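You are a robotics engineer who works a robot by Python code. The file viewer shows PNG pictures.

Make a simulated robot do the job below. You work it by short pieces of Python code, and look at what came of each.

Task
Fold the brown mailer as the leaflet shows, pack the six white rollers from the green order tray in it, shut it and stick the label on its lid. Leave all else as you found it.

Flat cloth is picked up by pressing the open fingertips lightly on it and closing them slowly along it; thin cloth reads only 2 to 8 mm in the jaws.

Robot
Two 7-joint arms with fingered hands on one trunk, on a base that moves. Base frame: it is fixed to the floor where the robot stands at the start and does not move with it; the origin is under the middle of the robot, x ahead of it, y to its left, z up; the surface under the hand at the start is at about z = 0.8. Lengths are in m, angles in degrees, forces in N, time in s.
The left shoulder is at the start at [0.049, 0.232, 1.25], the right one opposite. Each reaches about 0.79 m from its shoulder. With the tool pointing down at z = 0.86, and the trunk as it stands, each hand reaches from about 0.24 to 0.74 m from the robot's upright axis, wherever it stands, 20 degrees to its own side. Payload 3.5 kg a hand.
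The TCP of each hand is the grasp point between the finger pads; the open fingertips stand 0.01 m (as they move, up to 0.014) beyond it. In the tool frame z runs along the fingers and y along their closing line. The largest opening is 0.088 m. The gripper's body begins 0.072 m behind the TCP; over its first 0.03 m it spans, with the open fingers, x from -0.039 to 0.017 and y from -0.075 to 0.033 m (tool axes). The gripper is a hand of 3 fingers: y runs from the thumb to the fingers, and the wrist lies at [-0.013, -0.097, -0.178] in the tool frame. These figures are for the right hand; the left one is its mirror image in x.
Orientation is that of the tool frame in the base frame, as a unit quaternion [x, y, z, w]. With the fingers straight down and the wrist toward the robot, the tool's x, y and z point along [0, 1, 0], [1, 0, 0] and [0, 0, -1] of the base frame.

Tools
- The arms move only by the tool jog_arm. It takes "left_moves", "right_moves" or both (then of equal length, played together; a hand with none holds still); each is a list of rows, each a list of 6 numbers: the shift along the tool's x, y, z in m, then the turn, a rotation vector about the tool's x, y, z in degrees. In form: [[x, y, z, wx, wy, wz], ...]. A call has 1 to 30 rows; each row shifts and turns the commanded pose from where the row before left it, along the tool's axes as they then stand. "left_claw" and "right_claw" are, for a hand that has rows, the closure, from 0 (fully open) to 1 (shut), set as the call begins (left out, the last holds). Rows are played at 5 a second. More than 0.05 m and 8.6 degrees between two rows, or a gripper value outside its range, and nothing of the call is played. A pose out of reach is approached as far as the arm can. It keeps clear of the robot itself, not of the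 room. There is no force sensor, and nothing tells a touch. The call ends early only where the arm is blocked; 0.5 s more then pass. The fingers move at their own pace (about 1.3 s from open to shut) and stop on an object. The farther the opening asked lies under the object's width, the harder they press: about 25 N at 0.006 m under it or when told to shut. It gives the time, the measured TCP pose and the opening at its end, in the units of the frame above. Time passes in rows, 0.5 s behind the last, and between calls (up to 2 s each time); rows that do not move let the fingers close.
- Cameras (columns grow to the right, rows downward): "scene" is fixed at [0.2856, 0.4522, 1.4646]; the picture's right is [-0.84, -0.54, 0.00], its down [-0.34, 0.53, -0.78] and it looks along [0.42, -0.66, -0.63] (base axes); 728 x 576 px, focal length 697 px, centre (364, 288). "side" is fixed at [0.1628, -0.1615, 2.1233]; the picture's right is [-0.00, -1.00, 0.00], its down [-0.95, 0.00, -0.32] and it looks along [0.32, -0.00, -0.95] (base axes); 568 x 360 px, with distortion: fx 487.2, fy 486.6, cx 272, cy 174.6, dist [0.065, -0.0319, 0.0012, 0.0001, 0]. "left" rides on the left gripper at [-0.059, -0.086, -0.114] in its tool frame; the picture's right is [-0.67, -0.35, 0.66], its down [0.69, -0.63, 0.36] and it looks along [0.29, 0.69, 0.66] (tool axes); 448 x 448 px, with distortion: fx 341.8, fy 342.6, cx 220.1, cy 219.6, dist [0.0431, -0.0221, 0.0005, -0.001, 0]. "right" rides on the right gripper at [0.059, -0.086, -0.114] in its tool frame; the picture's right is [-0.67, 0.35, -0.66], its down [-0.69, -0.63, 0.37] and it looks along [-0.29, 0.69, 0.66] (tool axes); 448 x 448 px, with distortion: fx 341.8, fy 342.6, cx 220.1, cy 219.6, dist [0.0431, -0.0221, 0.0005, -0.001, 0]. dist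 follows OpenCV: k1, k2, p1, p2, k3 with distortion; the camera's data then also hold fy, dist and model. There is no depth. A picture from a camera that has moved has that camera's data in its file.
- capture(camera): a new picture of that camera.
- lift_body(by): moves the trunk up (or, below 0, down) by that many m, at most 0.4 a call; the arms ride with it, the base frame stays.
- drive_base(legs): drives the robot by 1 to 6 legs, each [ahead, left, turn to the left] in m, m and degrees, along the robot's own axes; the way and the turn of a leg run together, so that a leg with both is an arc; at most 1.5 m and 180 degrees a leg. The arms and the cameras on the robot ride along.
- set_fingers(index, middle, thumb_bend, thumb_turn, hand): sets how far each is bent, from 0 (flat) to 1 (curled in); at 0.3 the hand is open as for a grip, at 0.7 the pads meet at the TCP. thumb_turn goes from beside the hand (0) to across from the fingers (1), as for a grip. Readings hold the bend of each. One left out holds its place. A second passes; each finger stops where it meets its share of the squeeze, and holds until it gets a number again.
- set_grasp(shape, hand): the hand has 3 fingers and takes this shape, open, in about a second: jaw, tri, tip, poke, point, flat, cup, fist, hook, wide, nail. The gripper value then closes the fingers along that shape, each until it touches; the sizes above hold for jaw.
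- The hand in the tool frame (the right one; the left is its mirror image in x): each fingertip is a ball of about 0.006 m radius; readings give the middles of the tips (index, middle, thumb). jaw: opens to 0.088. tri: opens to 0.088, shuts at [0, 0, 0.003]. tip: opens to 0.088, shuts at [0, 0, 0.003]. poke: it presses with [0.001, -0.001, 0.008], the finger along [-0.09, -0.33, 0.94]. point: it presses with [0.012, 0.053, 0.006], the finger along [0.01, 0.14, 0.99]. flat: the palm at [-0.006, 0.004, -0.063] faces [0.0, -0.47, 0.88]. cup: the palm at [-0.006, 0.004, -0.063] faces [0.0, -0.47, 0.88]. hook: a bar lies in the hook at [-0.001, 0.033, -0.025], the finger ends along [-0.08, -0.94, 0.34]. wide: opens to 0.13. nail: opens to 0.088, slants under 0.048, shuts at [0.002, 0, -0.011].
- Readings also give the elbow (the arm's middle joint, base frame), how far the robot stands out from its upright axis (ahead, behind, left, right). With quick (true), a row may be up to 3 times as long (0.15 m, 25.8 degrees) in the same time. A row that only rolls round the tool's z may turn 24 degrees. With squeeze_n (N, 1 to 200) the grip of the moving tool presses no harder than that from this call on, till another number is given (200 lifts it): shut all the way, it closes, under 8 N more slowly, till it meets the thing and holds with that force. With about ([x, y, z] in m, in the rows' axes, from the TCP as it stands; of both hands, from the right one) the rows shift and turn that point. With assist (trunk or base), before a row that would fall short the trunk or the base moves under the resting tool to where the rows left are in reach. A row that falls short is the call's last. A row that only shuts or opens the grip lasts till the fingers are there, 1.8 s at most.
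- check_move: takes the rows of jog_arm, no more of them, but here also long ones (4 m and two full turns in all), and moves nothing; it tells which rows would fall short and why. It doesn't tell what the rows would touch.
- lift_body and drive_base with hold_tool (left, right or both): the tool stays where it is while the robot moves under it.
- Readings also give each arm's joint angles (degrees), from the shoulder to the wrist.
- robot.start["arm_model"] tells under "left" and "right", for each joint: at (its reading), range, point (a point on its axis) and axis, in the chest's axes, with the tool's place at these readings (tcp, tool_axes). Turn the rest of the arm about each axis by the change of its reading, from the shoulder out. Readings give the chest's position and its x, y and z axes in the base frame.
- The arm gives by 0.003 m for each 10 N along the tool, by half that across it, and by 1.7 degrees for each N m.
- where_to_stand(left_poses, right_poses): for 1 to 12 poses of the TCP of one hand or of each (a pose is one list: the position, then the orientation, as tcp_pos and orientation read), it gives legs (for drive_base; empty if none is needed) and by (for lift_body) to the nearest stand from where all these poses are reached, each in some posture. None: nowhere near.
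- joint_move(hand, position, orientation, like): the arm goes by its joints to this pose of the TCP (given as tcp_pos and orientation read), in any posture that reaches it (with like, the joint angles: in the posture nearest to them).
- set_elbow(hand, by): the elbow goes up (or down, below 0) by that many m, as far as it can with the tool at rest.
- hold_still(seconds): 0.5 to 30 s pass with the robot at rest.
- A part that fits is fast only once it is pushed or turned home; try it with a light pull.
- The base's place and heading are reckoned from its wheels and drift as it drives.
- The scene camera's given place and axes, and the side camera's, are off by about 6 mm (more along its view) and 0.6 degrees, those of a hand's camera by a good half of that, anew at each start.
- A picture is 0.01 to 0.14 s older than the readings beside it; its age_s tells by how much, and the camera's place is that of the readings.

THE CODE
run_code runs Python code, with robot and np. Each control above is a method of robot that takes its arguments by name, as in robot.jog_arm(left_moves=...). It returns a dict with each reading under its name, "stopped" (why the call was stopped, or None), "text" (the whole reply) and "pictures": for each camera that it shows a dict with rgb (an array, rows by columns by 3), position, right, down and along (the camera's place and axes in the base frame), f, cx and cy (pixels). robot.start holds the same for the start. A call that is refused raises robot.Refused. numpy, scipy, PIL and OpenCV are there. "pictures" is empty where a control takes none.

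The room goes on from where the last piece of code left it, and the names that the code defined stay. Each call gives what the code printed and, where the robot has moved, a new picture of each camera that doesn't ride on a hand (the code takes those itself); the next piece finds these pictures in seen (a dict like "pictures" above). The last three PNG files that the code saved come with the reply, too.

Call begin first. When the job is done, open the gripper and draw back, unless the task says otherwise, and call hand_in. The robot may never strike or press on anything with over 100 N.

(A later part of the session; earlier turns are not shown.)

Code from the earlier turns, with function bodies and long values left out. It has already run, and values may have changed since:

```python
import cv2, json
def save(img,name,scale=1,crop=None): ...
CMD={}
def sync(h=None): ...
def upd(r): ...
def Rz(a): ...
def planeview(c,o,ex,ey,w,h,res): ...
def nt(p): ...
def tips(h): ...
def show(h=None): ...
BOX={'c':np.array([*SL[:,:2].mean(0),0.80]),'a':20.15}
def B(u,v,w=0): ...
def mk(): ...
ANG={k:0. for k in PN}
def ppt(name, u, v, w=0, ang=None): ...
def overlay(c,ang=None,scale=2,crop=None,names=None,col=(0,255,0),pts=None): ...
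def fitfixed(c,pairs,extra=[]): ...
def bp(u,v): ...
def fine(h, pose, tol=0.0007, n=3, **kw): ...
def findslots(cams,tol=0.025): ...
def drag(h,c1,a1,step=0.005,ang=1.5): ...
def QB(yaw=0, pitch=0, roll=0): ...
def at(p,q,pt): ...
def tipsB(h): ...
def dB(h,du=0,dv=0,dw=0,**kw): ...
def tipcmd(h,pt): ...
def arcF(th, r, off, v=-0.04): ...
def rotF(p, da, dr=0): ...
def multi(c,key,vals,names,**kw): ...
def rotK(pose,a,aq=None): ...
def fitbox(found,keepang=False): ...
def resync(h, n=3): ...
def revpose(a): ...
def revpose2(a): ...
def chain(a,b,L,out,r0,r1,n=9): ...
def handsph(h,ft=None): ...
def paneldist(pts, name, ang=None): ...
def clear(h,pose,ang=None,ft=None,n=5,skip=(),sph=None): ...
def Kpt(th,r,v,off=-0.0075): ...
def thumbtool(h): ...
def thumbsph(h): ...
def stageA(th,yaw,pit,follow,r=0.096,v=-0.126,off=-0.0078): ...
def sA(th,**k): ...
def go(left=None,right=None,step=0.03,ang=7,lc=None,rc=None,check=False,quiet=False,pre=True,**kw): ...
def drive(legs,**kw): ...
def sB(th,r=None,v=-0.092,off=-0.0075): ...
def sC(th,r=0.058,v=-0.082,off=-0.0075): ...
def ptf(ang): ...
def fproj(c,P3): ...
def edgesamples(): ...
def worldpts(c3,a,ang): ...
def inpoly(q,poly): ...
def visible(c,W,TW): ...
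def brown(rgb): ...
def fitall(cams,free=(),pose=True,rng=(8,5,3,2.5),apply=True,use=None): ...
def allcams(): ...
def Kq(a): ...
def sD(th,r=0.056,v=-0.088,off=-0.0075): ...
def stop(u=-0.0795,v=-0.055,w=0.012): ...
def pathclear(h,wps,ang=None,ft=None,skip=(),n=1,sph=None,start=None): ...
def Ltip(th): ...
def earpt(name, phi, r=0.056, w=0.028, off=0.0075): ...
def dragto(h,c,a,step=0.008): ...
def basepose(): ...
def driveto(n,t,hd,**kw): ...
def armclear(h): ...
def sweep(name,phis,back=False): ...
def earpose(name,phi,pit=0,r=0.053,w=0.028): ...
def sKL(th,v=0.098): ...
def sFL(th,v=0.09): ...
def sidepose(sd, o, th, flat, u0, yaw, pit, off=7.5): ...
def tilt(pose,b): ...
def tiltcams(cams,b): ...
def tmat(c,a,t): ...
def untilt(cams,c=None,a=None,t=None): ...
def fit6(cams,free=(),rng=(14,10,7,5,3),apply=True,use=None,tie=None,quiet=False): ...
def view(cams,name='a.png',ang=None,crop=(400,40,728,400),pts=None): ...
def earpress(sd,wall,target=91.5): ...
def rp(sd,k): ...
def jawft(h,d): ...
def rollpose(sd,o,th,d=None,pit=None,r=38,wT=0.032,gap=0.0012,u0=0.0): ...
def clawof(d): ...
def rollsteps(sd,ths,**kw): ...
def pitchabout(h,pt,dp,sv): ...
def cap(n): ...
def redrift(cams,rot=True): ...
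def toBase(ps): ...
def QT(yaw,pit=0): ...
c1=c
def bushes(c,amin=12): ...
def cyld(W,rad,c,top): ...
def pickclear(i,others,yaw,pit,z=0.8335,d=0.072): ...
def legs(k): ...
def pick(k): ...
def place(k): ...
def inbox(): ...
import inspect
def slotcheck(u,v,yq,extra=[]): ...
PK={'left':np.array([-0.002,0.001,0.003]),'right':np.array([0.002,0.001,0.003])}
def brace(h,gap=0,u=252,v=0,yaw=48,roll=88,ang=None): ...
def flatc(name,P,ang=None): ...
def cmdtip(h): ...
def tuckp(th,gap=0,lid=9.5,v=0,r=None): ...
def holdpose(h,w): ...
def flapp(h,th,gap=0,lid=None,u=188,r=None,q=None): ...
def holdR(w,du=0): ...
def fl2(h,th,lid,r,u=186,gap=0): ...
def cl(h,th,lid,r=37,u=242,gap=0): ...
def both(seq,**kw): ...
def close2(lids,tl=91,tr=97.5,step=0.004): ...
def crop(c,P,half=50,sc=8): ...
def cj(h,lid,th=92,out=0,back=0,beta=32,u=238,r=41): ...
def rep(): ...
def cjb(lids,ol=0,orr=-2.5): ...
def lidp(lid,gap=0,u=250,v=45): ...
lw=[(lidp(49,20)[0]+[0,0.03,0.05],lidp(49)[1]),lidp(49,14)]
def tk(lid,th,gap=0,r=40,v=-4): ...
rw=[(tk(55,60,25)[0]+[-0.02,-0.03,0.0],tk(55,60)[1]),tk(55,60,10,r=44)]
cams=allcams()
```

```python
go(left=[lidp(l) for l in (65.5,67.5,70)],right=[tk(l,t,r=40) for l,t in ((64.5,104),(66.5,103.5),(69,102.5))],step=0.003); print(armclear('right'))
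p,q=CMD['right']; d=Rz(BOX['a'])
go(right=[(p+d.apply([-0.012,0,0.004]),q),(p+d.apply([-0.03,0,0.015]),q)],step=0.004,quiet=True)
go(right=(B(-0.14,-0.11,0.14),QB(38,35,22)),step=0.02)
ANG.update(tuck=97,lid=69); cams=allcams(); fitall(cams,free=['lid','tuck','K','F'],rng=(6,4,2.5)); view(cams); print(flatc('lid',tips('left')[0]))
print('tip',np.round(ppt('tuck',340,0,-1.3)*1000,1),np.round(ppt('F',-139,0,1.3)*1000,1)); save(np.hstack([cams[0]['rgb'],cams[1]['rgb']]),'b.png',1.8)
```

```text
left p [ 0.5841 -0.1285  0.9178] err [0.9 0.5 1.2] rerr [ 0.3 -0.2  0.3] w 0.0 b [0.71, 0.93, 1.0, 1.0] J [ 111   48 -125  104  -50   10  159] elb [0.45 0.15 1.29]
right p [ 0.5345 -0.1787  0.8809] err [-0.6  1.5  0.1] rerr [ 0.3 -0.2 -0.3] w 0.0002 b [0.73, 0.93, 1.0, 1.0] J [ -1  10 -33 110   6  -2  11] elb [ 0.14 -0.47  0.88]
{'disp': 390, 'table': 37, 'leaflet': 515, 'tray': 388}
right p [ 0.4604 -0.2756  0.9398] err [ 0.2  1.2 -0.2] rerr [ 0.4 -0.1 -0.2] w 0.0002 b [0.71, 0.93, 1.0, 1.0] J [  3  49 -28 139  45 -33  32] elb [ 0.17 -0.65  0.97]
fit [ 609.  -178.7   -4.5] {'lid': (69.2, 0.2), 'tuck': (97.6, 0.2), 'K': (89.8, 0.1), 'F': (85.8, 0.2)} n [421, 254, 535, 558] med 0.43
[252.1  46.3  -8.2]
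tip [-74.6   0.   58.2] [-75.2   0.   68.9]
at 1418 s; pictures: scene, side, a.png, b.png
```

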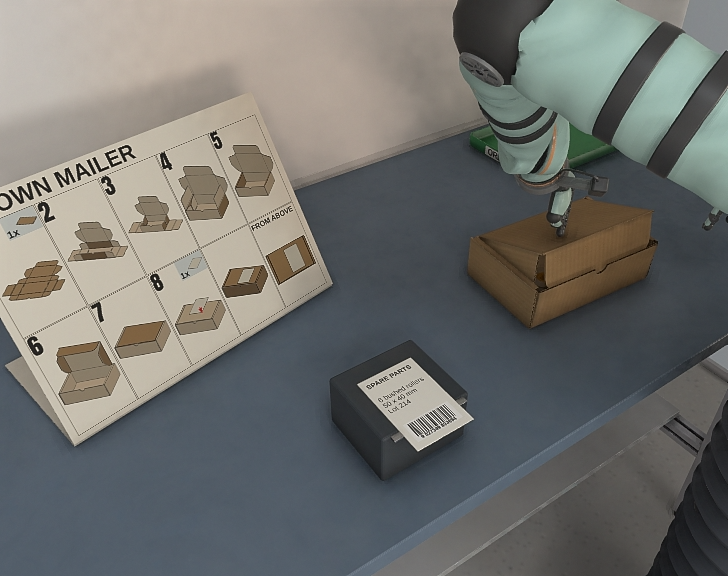

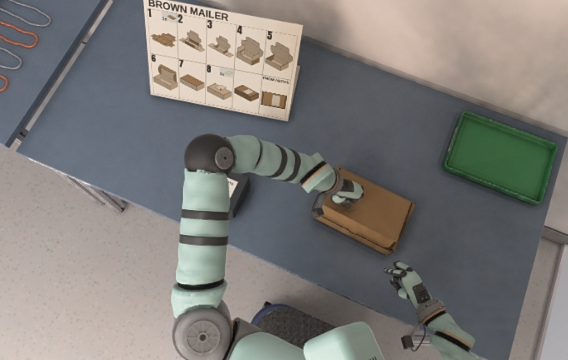

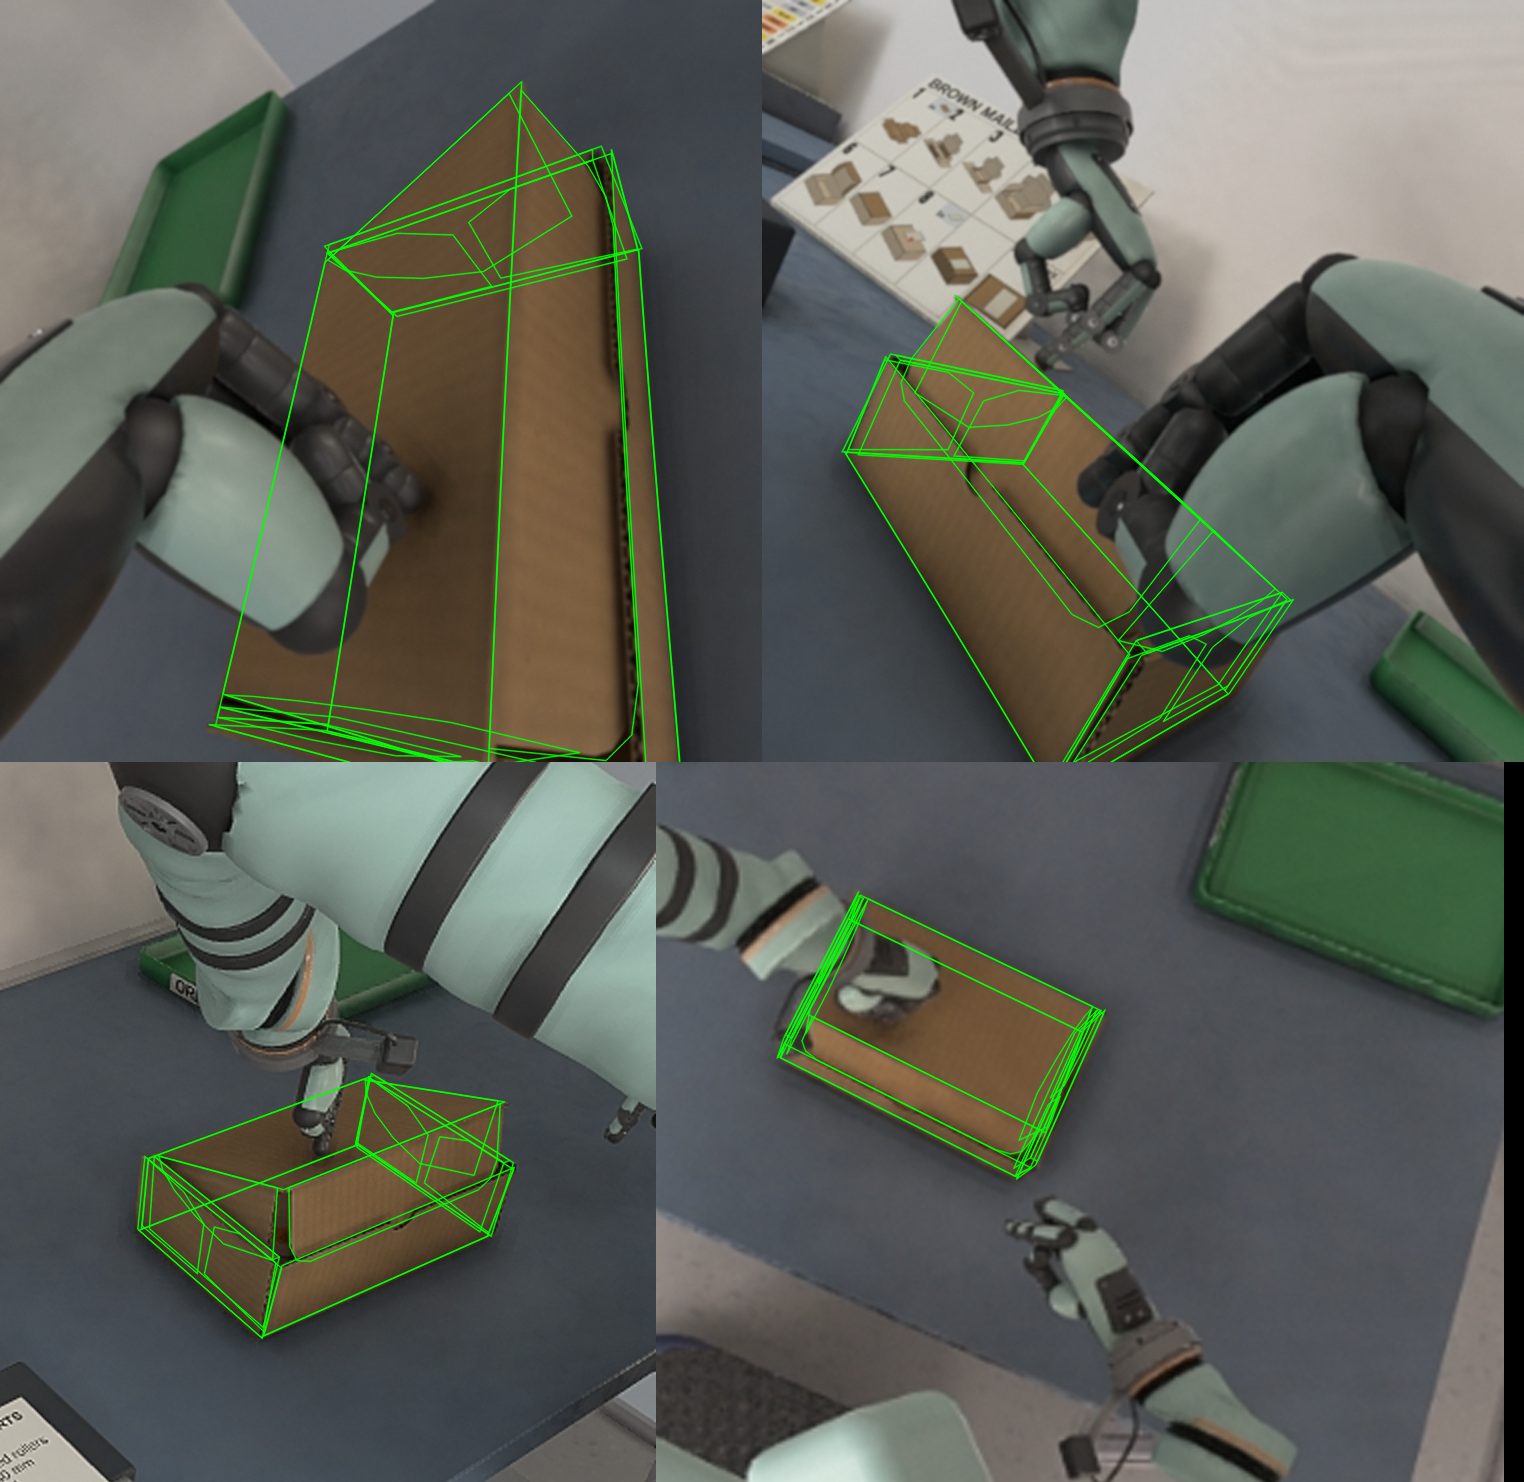

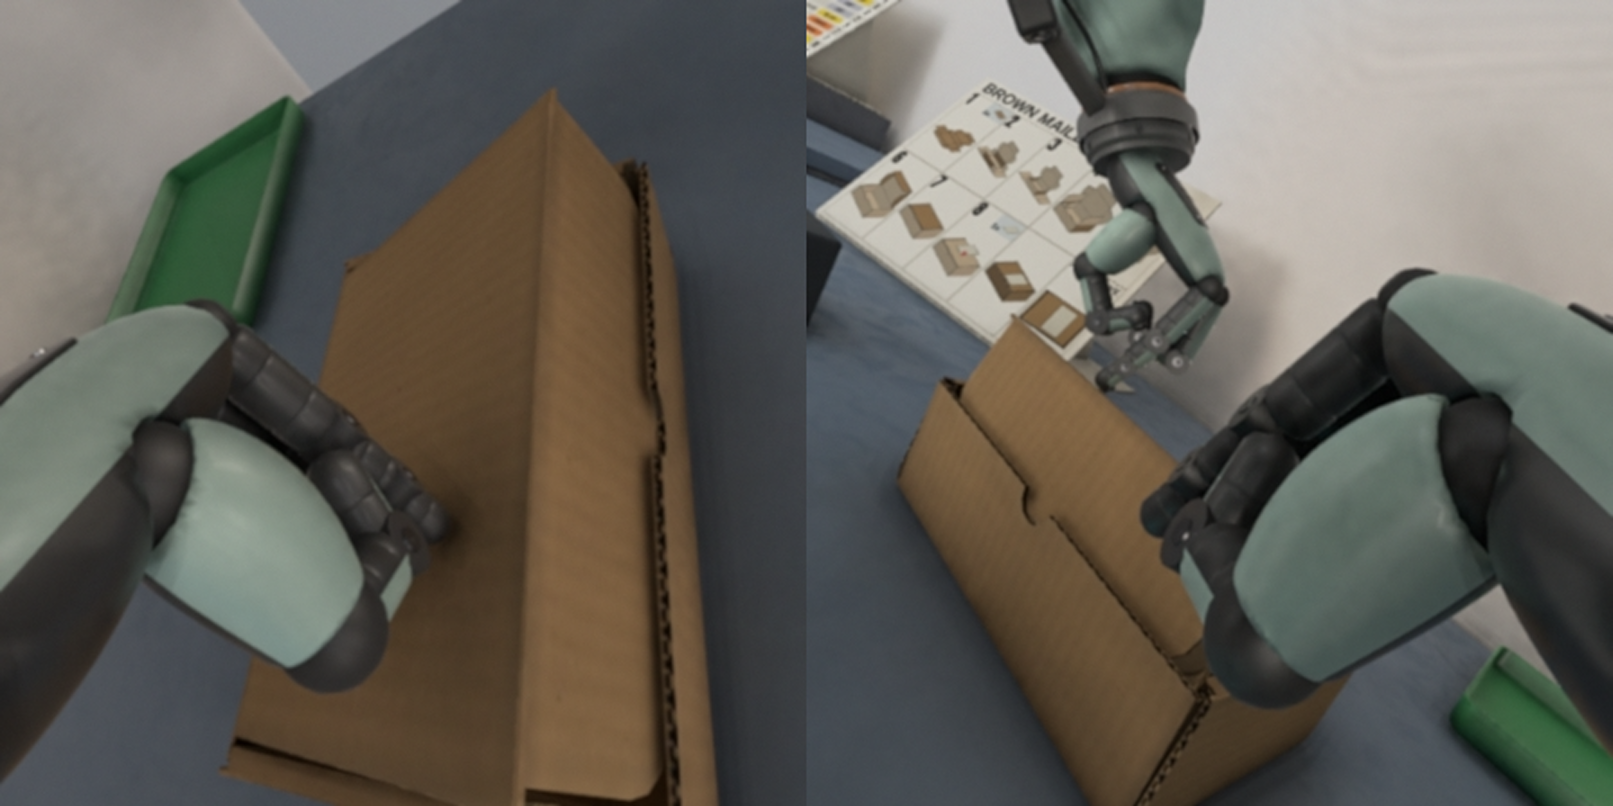

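```python
go(left=[lidp(l) for l in (73,76,79,82,85,88,90.5)],step=0.003)
ANG.update(tuck=89,lid=89.5); cams=allcams(); fitall(cams,free=['lid','K','F'],rng=(6,4,2.5)); print(flatc('lid',tips('left')[0]),tipsB('left')[0])
go(left=[lidp(93.5)],step=0.002)
cams=allcams(); fitall(cams,free=['lid','K','F'],rng=(6,4,2.5)); view(cams); print(flatc('lid',tips('left')[0]),tipsB('left')[0])
save(np.hstack([cams[0]['rgb'],cams[1]['rgb']]),'b.png',1.8)
```

```text
left p [ 0.5755 -0.127   0.8781] err [1.6 1.6 0.5] rerr [ 0.3 -0.2  0.2] w 0.0 b [0.75, 0.93, 1.0, 1.0] J [ 107   45 -128  102  -46    3  156] elb [0.45 0.14 1.27]
fit [ 609.  -179.    -4.5] {'lid': (86.9, 0.2), 'K': (91.6, 0.1), 'F': (85.4, 0.2)} n [471, 362, 591, 569] med 0.48
[251.9  53.8  -8.5] [-44.1  53.8  79.5]
left p [ 0.5722 -0.1283  0.8713] err [0.7 0.4 3.2] rerr [ 0.5 -0.2  0.2] w 0.0 b [0.74, 0.93, 1.0, 1.0] J [ 106   44 -129  102  -45    2  156] elb [0.46 0.13 1.27]
fit [ 608.9 -179.4   -4.6] {'lid': (89.9, 0.2), 'K': (91.8, 0.1), 'F': (85.7, 0.2)} n [435, 300, 553, 526] med 0.48
[254.   52.3  -8.2] [-46.9  52.3  72.6]
at 1422 s; pictures: scene, side, a.png, b.png
```

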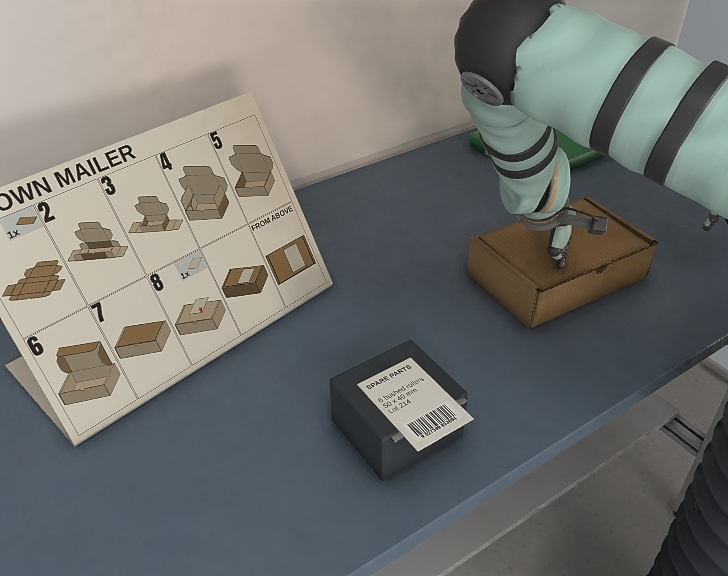

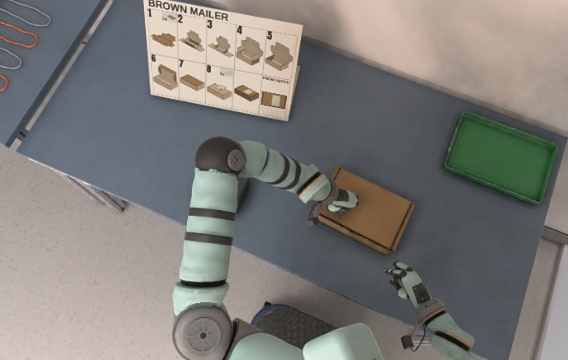

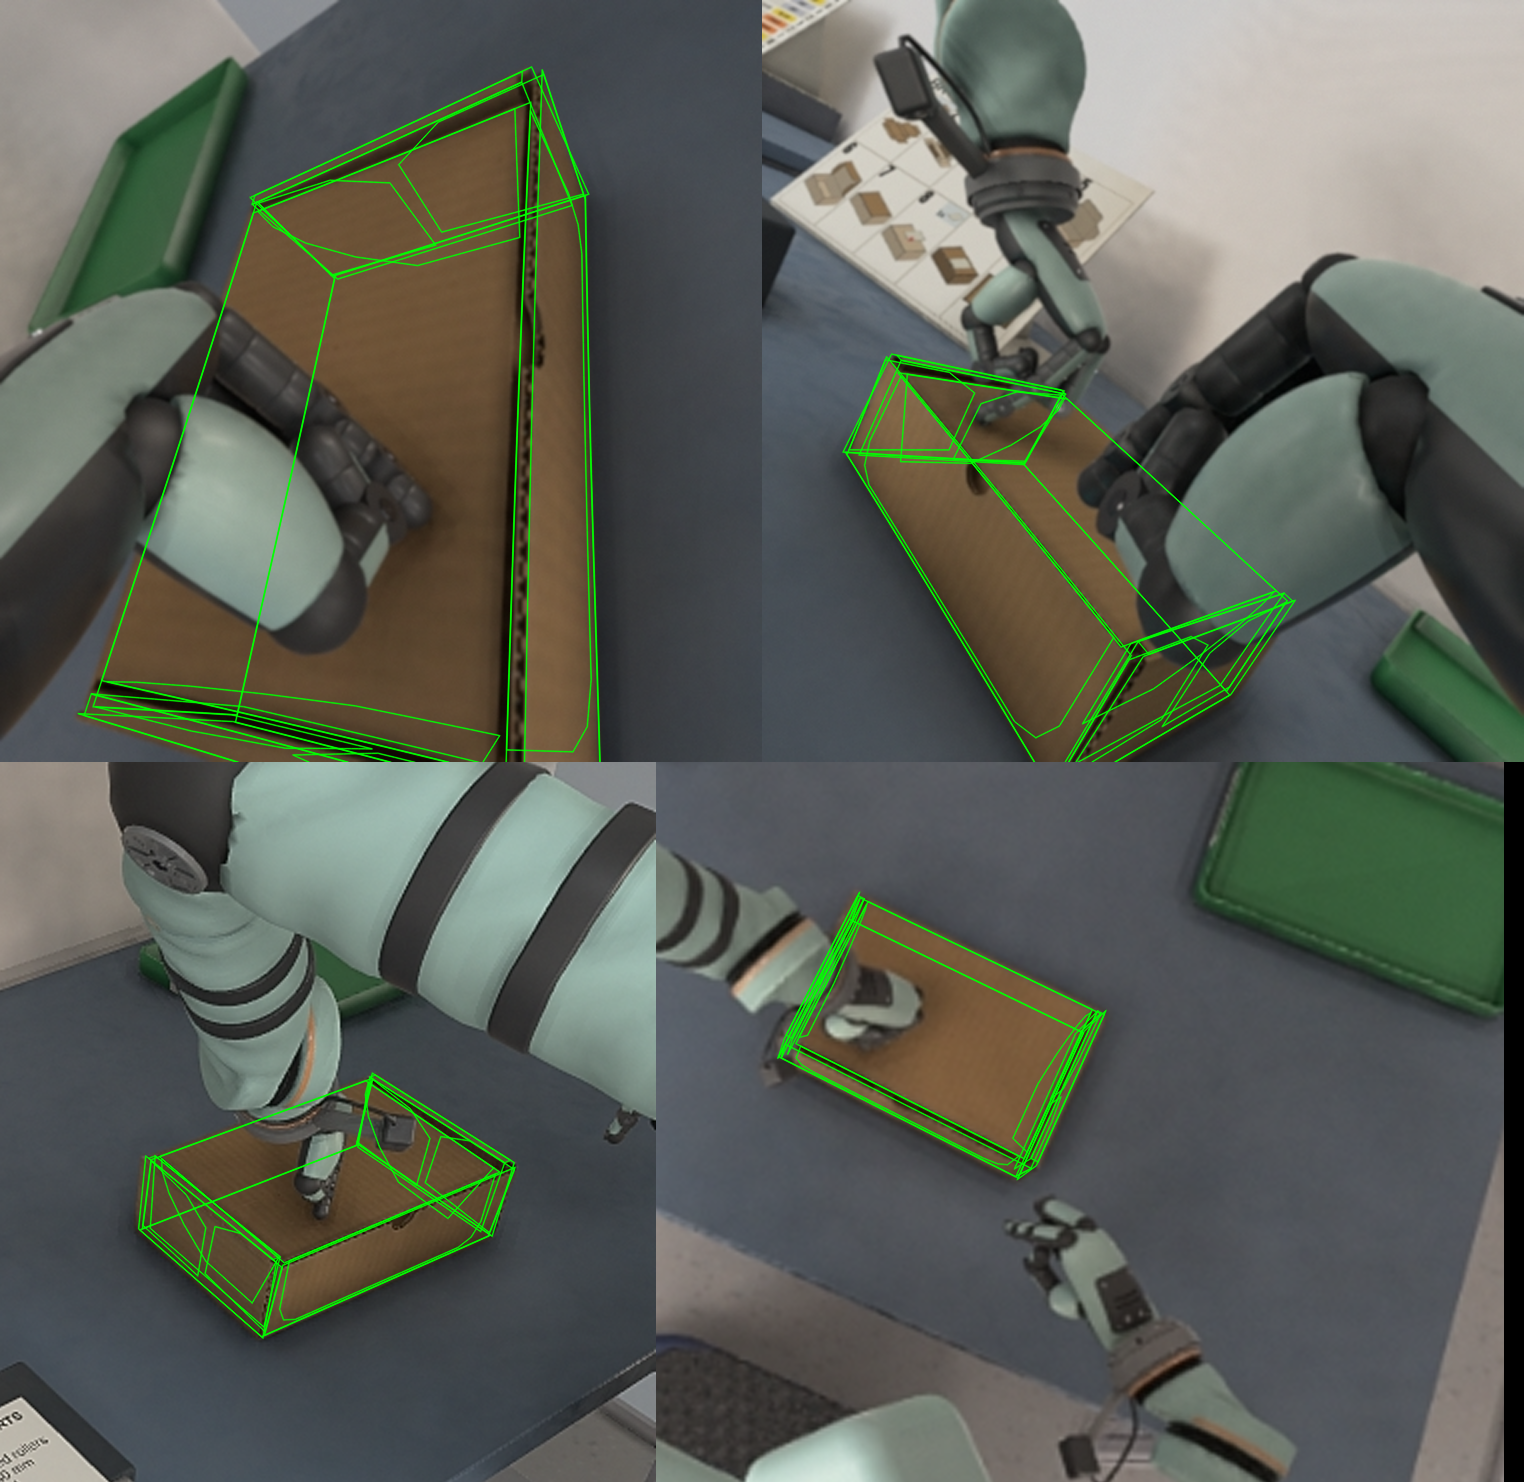

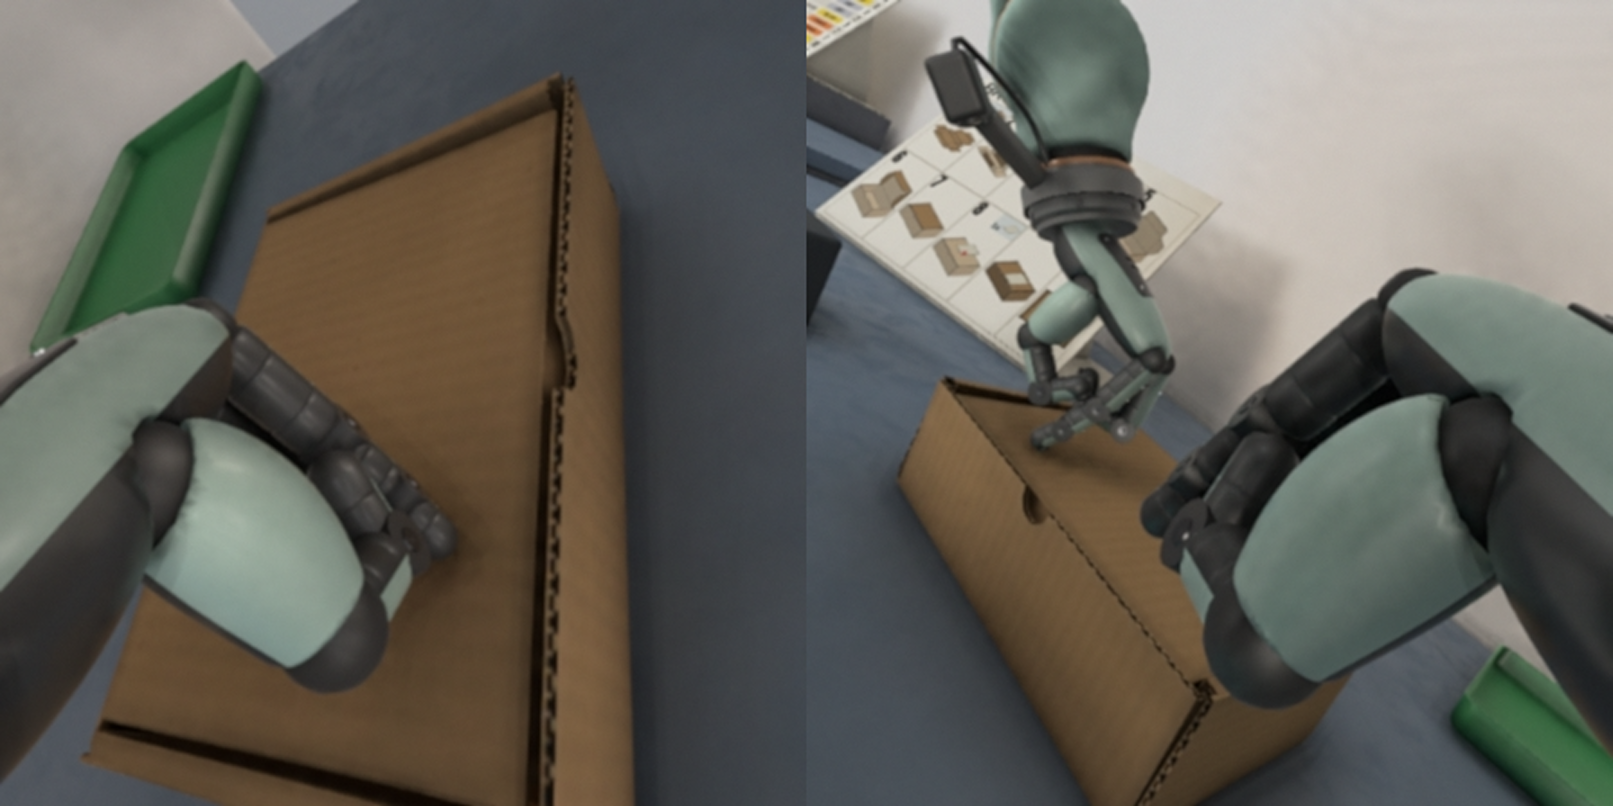

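```python
upd(robot.hold_still(seconds=12))
p,q=CMD['left']; go(left=[(p+[0,0,0.02],q)],step=0.003,quiet=True); go(left=[(B(-0.04,0.13,0.19),QB(-45,5,-15))],step=0.02)
ANG.update(lid=88); cams=allcams(); fitall(cams,free=['lid','K','F'],rng=(8,6,4,2.5))
upd(robot.hold_still(seconds=10))
cams=allcams(); fitall(cams,free=['lid','K','F'],rng=(8,6,4,2.5)); view(cams)
save(np.hstack([cams[0]['rgb'],cams[1]['rgb']]),'b.png',1.8)
```

```text
left p [ 0.5814 -0.0468  0.9926] err [ 2.  -0.1  2.6] rerr [ 0.  -0.  -0.2] w 0.0 b [0.71, 0.93, 1.0, 1.0] J [ 110   72 -120  111  -42   21  146] elb [0.37 0.25 1.3 ]
fit [ 608.2 -178.3   -4.4] {'lid': (91.6, 0.2), 'K': (90.1, 0.1), 'F': (88.3, 0.2)} n [540, 314, 571, 607] med 0.42
fit [ 608.3 -178.1   -4.4] {'lid': (91.5, 0.2), 'K': (90.1, 0.1), 'F': (88.4, 0.2)} n [534, 314, 579, 608] med 0.43
at 1449 s; pictures: scene, side, a.png, b.png
```

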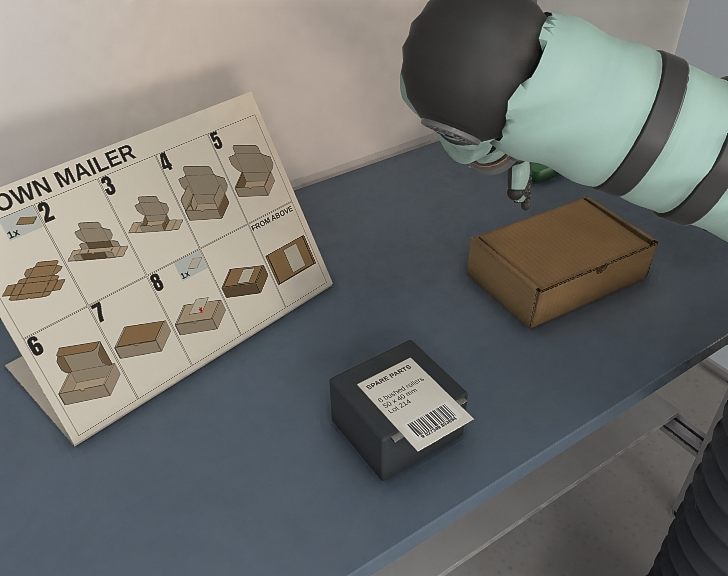

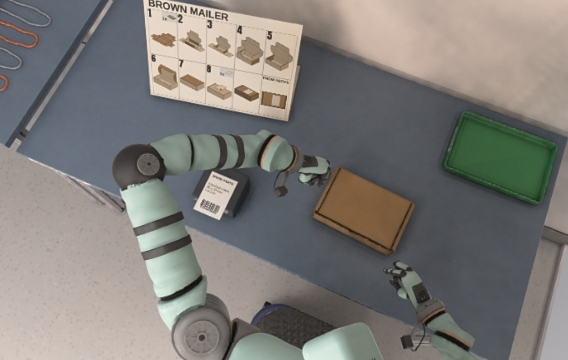

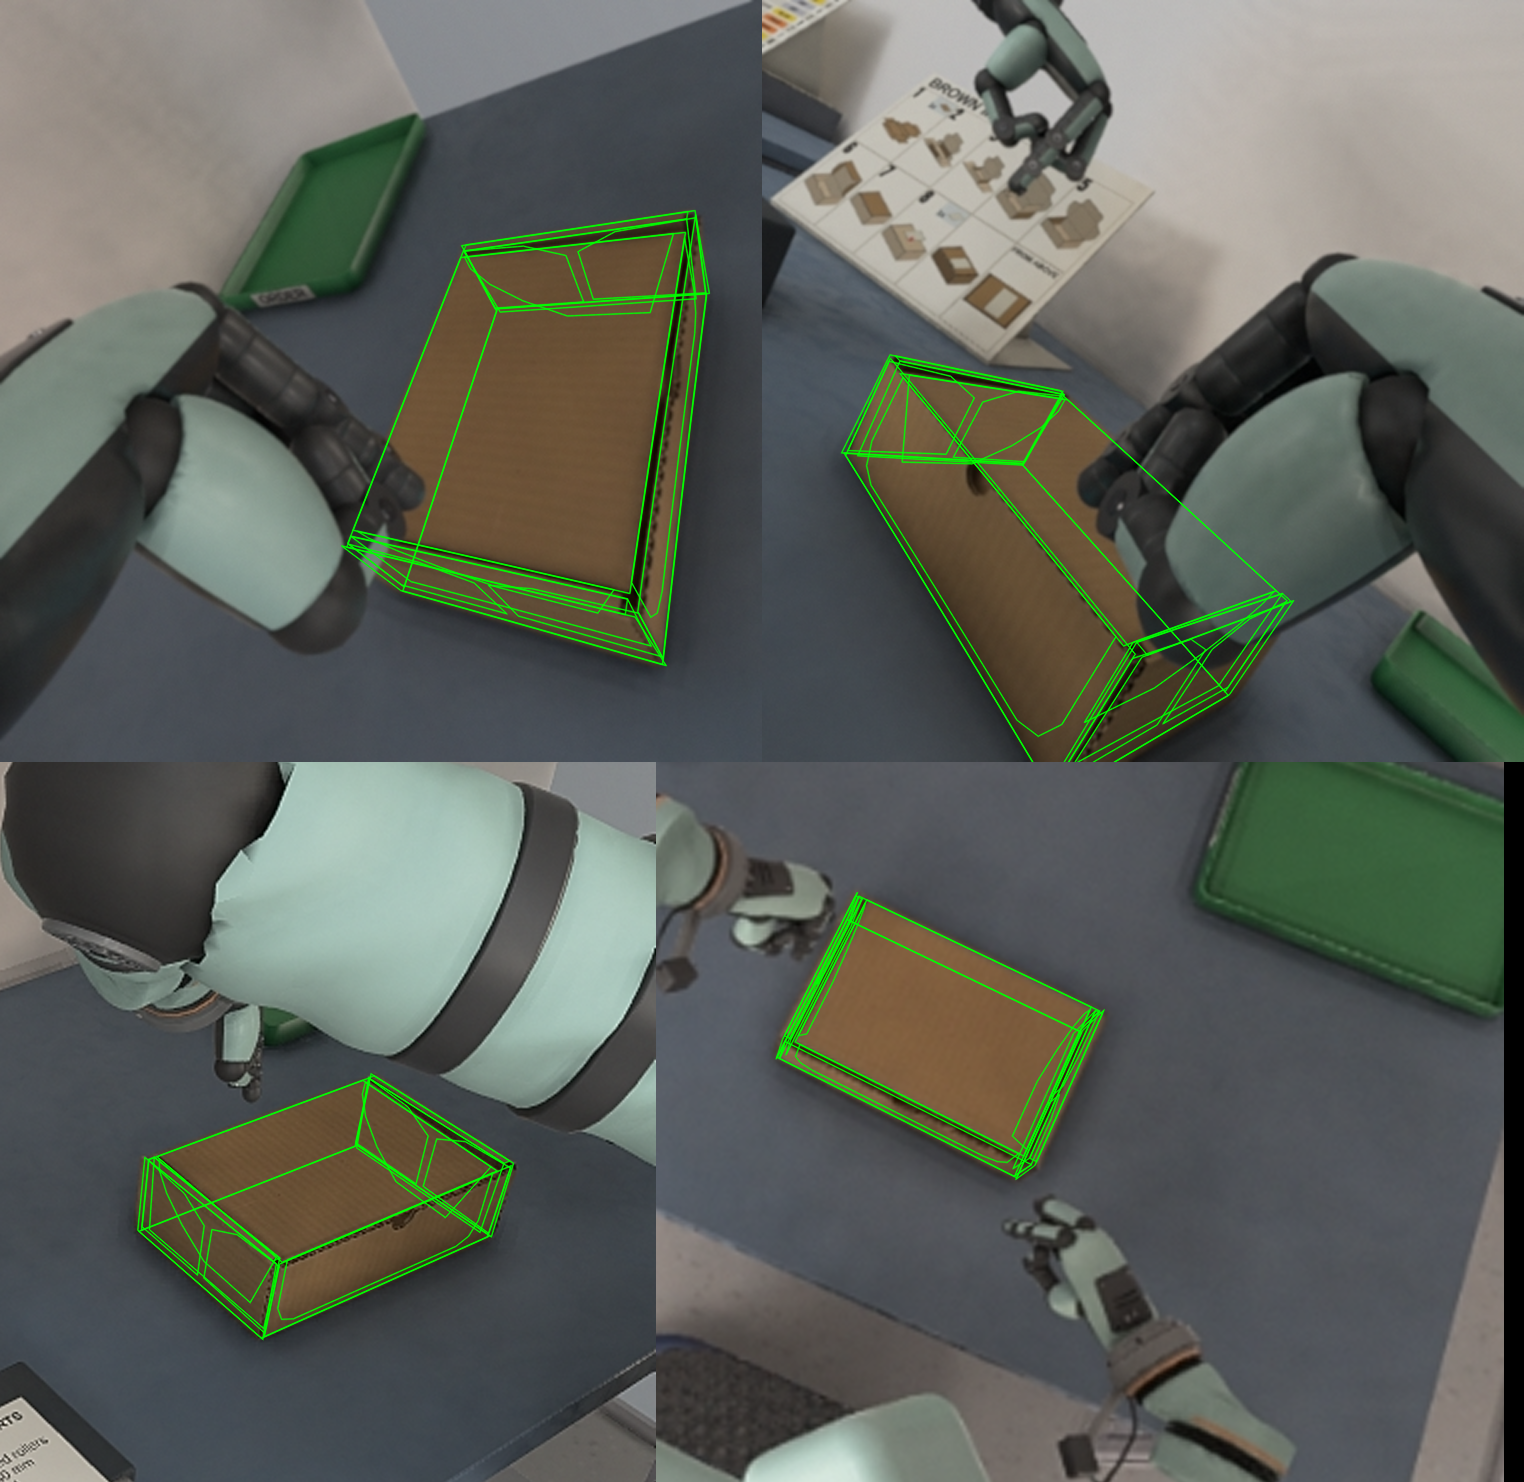

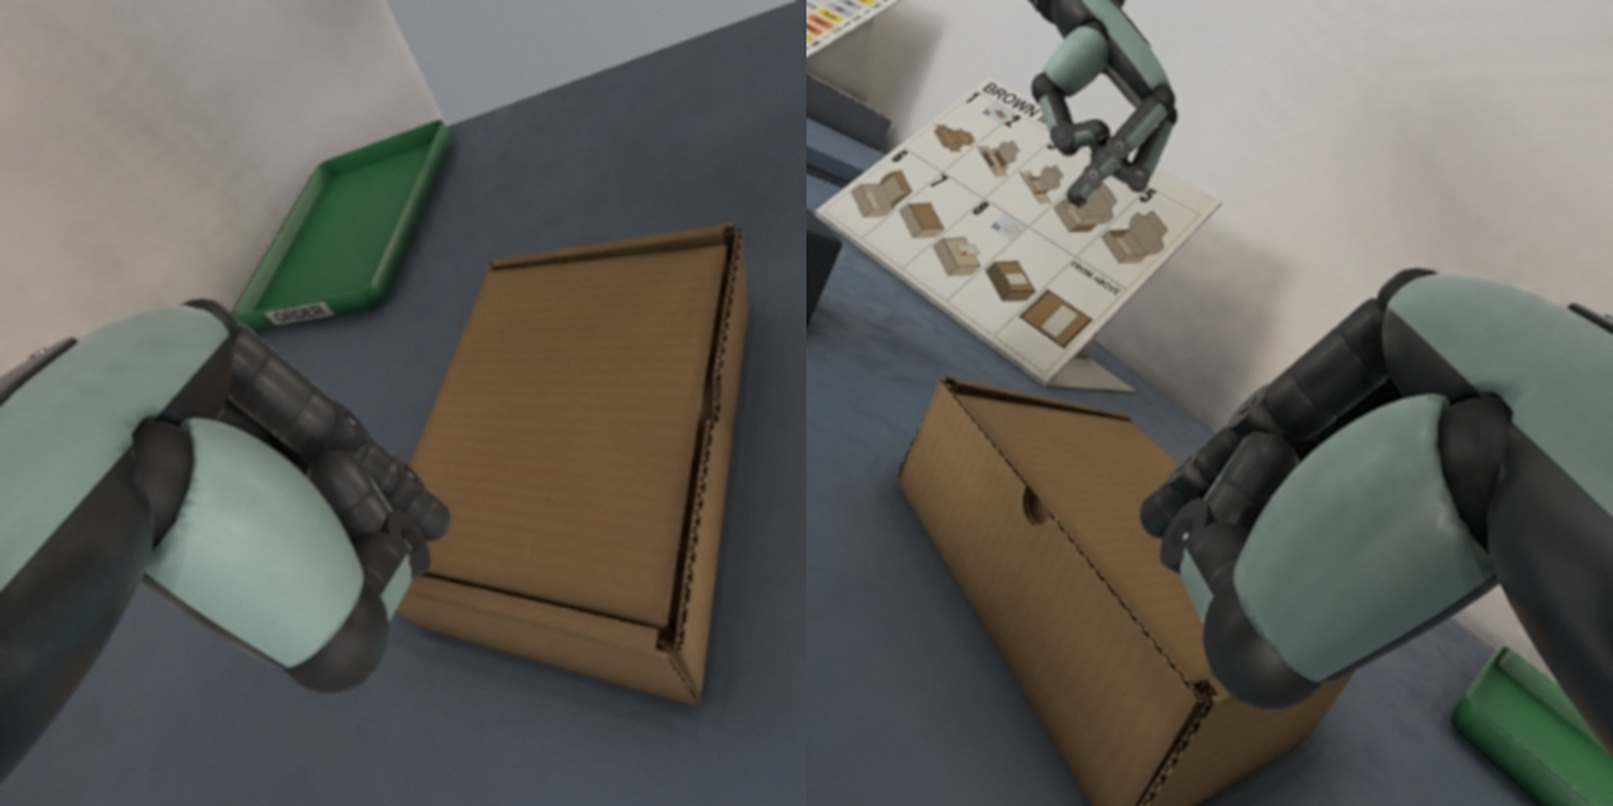

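```python
go(right=(np.array([0.50,-0.40,1.0]),QT(25,20)),left=(np.array([0.60,0.02,1.05]),QT(-30,10)),quiet=True)
tp=(np.array([0.64,0.17,1.02]),QT(15,5)); 
r=upd(robot.joint_move(hand='left',position=toBase(tp)[:3] if not isinstance(toBase(tp),tuple) else toBase(tp)[0],orientation=toBase(tp)[3:] if not isinstance(toBase(tp),tuple) else toBase(tp)[1],like=[45,55,-20,100,100,-80,30])); sync('left'); show('left'); print(armclear('left'))
c1=cap('left'); save(c1['rgb'],'a.png',2)
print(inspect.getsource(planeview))
```

```text
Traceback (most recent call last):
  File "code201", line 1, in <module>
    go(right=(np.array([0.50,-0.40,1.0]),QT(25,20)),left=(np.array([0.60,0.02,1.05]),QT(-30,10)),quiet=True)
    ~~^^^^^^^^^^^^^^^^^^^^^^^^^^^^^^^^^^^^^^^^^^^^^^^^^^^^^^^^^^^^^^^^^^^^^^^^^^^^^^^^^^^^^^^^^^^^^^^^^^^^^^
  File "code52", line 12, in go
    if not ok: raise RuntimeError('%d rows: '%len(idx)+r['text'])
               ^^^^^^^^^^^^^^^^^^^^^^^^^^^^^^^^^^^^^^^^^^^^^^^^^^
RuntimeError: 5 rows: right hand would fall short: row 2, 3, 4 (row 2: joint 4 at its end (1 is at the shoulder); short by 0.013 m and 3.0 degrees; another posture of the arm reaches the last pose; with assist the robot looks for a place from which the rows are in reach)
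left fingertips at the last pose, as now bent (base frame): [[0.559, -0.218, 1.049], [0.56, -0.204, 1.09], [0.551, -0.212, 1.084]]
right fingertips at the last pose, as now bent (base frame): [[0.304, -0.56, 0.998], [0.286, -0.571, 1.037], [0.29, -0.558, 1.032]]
at 1449 s; pictures: scene, side
```

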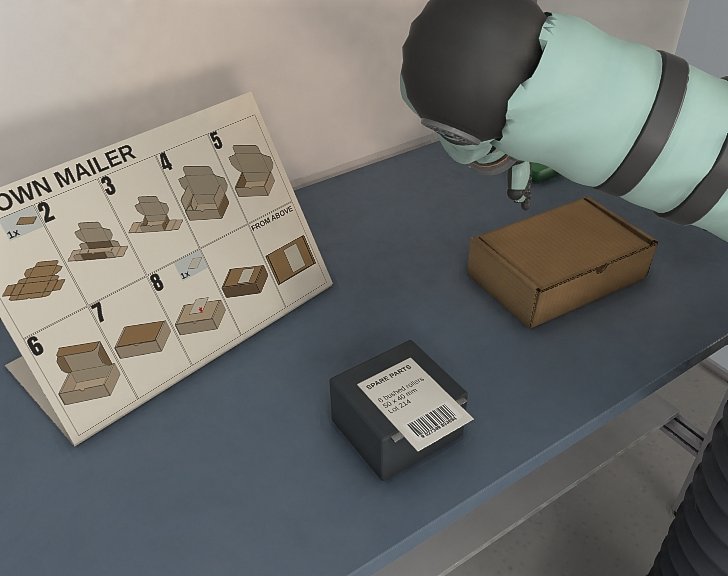

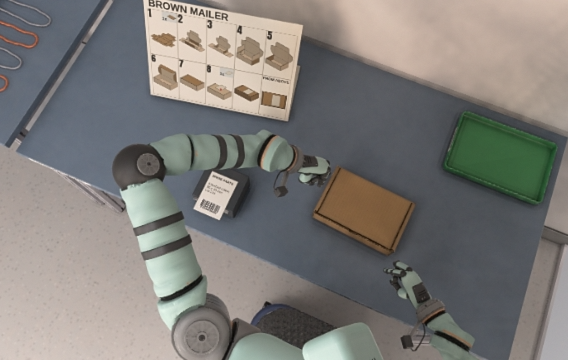

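```python
go(right=[(np.array([0.52,-0.33,0.97]),QT(35,30)),(np.array([0.60,-0.42,1.0]),QT(35,20))],left=[(np.array([0.58,-0.02,1.04]),QT(-45,10)),(np.array([0.57,0.05,1.10]),QT(-35,15))])
```

```text
left p [0.5678 0.0492 1.1005] err [-2.2 -0.8  0.5] rerr [0.2 0.  0.2] w 0.0 b [0.71, 0.93, 1.0, 1.0] J [  32   66    1  127 -130   88  169] elb [0.29 0.31 1.09]
right p [ 0.5978 -0.4211  1.0007] err [-2.2 -1.1  0.7] rerr [ 0.1  0.2 -0.2] w 0.0002 b [0.71, 0.93, 1.0, 1.0] J [ 27  70 -18 124  77 -54  30] elb [ 0.26 -0.7   1.09]
at 1453 s; pictures: scene, side
```

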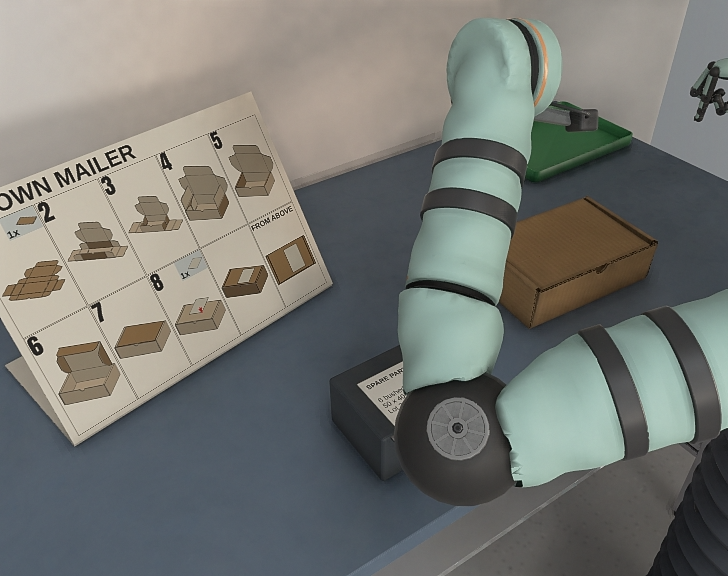

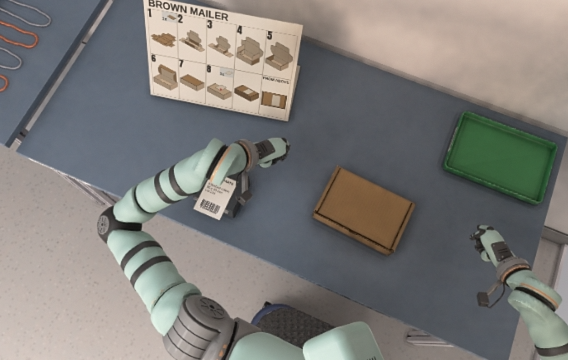

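```python
tb=toBase((np.array([0.56,0.05,1.11]),QT(-30,15)))
r=upd(robot.joint_move(hand='left',position=tb[:3],orientation=tb[3:],like=[35,65,-10,120,100,-80,30])); sync('left'); show('left')
go(left=(np.array([0.68,0.10,0.98]),QT(35,5))); print(armclear('left'))
c1=cap('left'); save(c1['rgb'],'a.png',2)
```

```text
left p [0.5597 0.0506 1.1103] err [0. 0. 0.] rerr [0. 0. 0.] w 0.0 b [0.71, 0.93, 1.0, 1.0] J [ 33  79  -5 130  97 -76  47] elb [0.27 0.33 1.15]
left p [0.68   0.0977 0.9787] err [-0.  -2.3 -1.3] rerr [-0.2 -0.1  0.1] w 0.0 b [0.71, 0.93, 1.0, 1.0] J [  55   56  -40  104   72 -120  119] elb [0.38 0.24 1.09]
{'disp': 145, 'table': 232, 'leaflet': 168, 'tray': 487}
at 1460 s; pictures: scene, side, a.png
```

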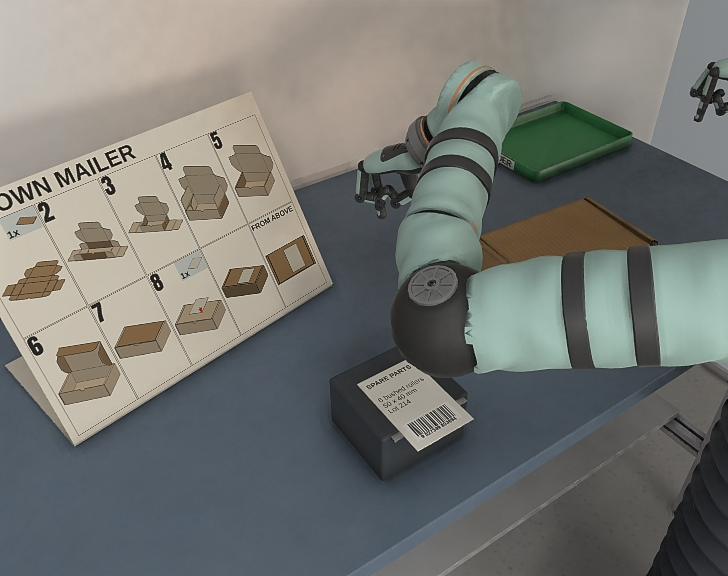

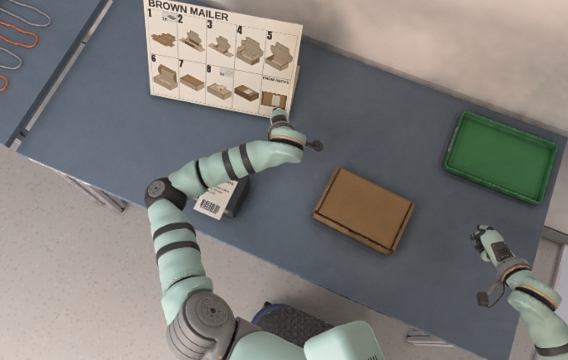

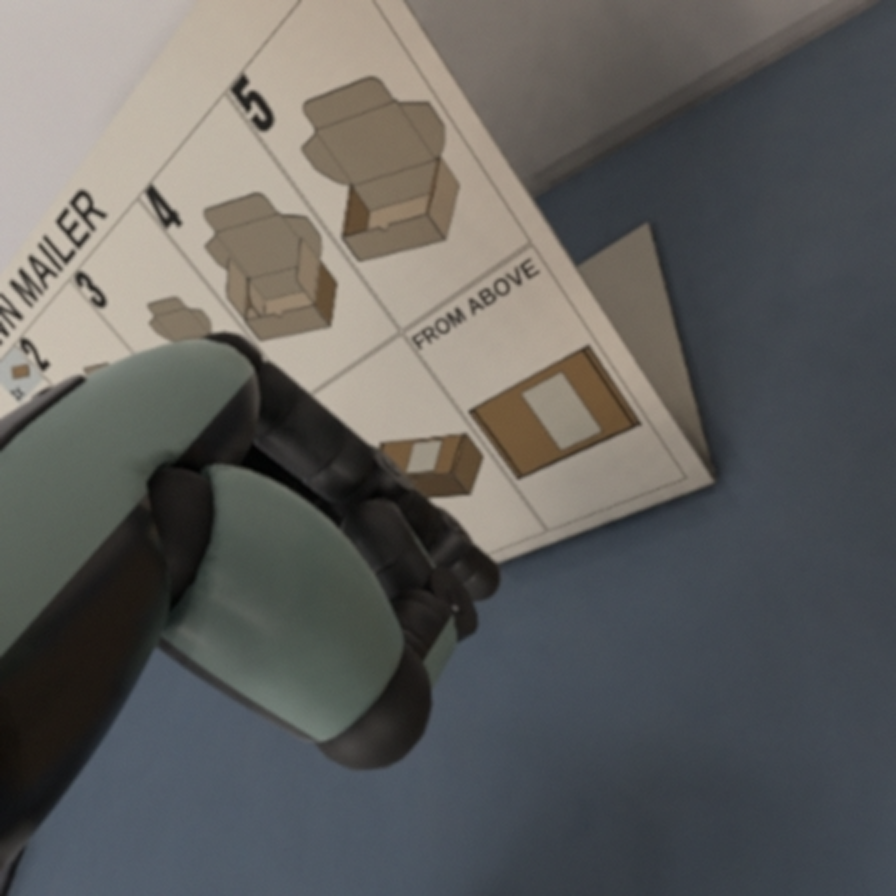

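```python
src=np.float32([(470,411),(588,345.5),(640.5,424),(519,479)])/2-0.25
dst=np.float32([(0,0),(227,0),(227,146),(0,146)])*4+80
H=cv2.getPerspectiveTransform(src,dst); im=cv2.warpPerspective(c1['rgb'],H,(1068,744),flags=cv2.INTER_CUBIC); save(im,'b.png')
g=im.astype('f4'); lab=(g[...,2]/g[...,0]>0.72)&(g[...,0]>90); lab[:90]=0;lab[660:]=0;lab[:,:100]=0;lab[:,970:]=0
n,L,stt,cen=cv2.connectedComponentsWithStats(lab.astype('u1')); k=1+np.argmax(stt[1:,4]); print((cen[k]-80)/4-[113.5,73],stt[k][2:4]/4)
go(left=[(np.array([0.60,0.08,1.02]),QT(20,5)),(np.array([0.49,0.10,0.98]),QT(20,-5))]); print(armclear('left'))
c2=cap('left'); save(c2['rgb'],'a.png',2)
cs=cap('scene'); save(cs['rgb'],'c.png',5,crop=(320,325,490,490))
```

```text
[18.7802 -0.5505] [ 77.5  116.75]
left p [0.491  0.0992 0.9812] err [ 1.  -0.8  1.2] rerr [ 0.  -0.5 -0.2] w 0.0 b [0.71, 0.93, 1.0, 1.0] J [  32   81  -26  142   89 -111  120] elb [0.26 0.33 1.15]
{'disp': 222, 'table': 305, 'leaflet': 333, 'tray': 615}
at 1462 s; pictures: scene, side, b.png, a.png, c.png
```

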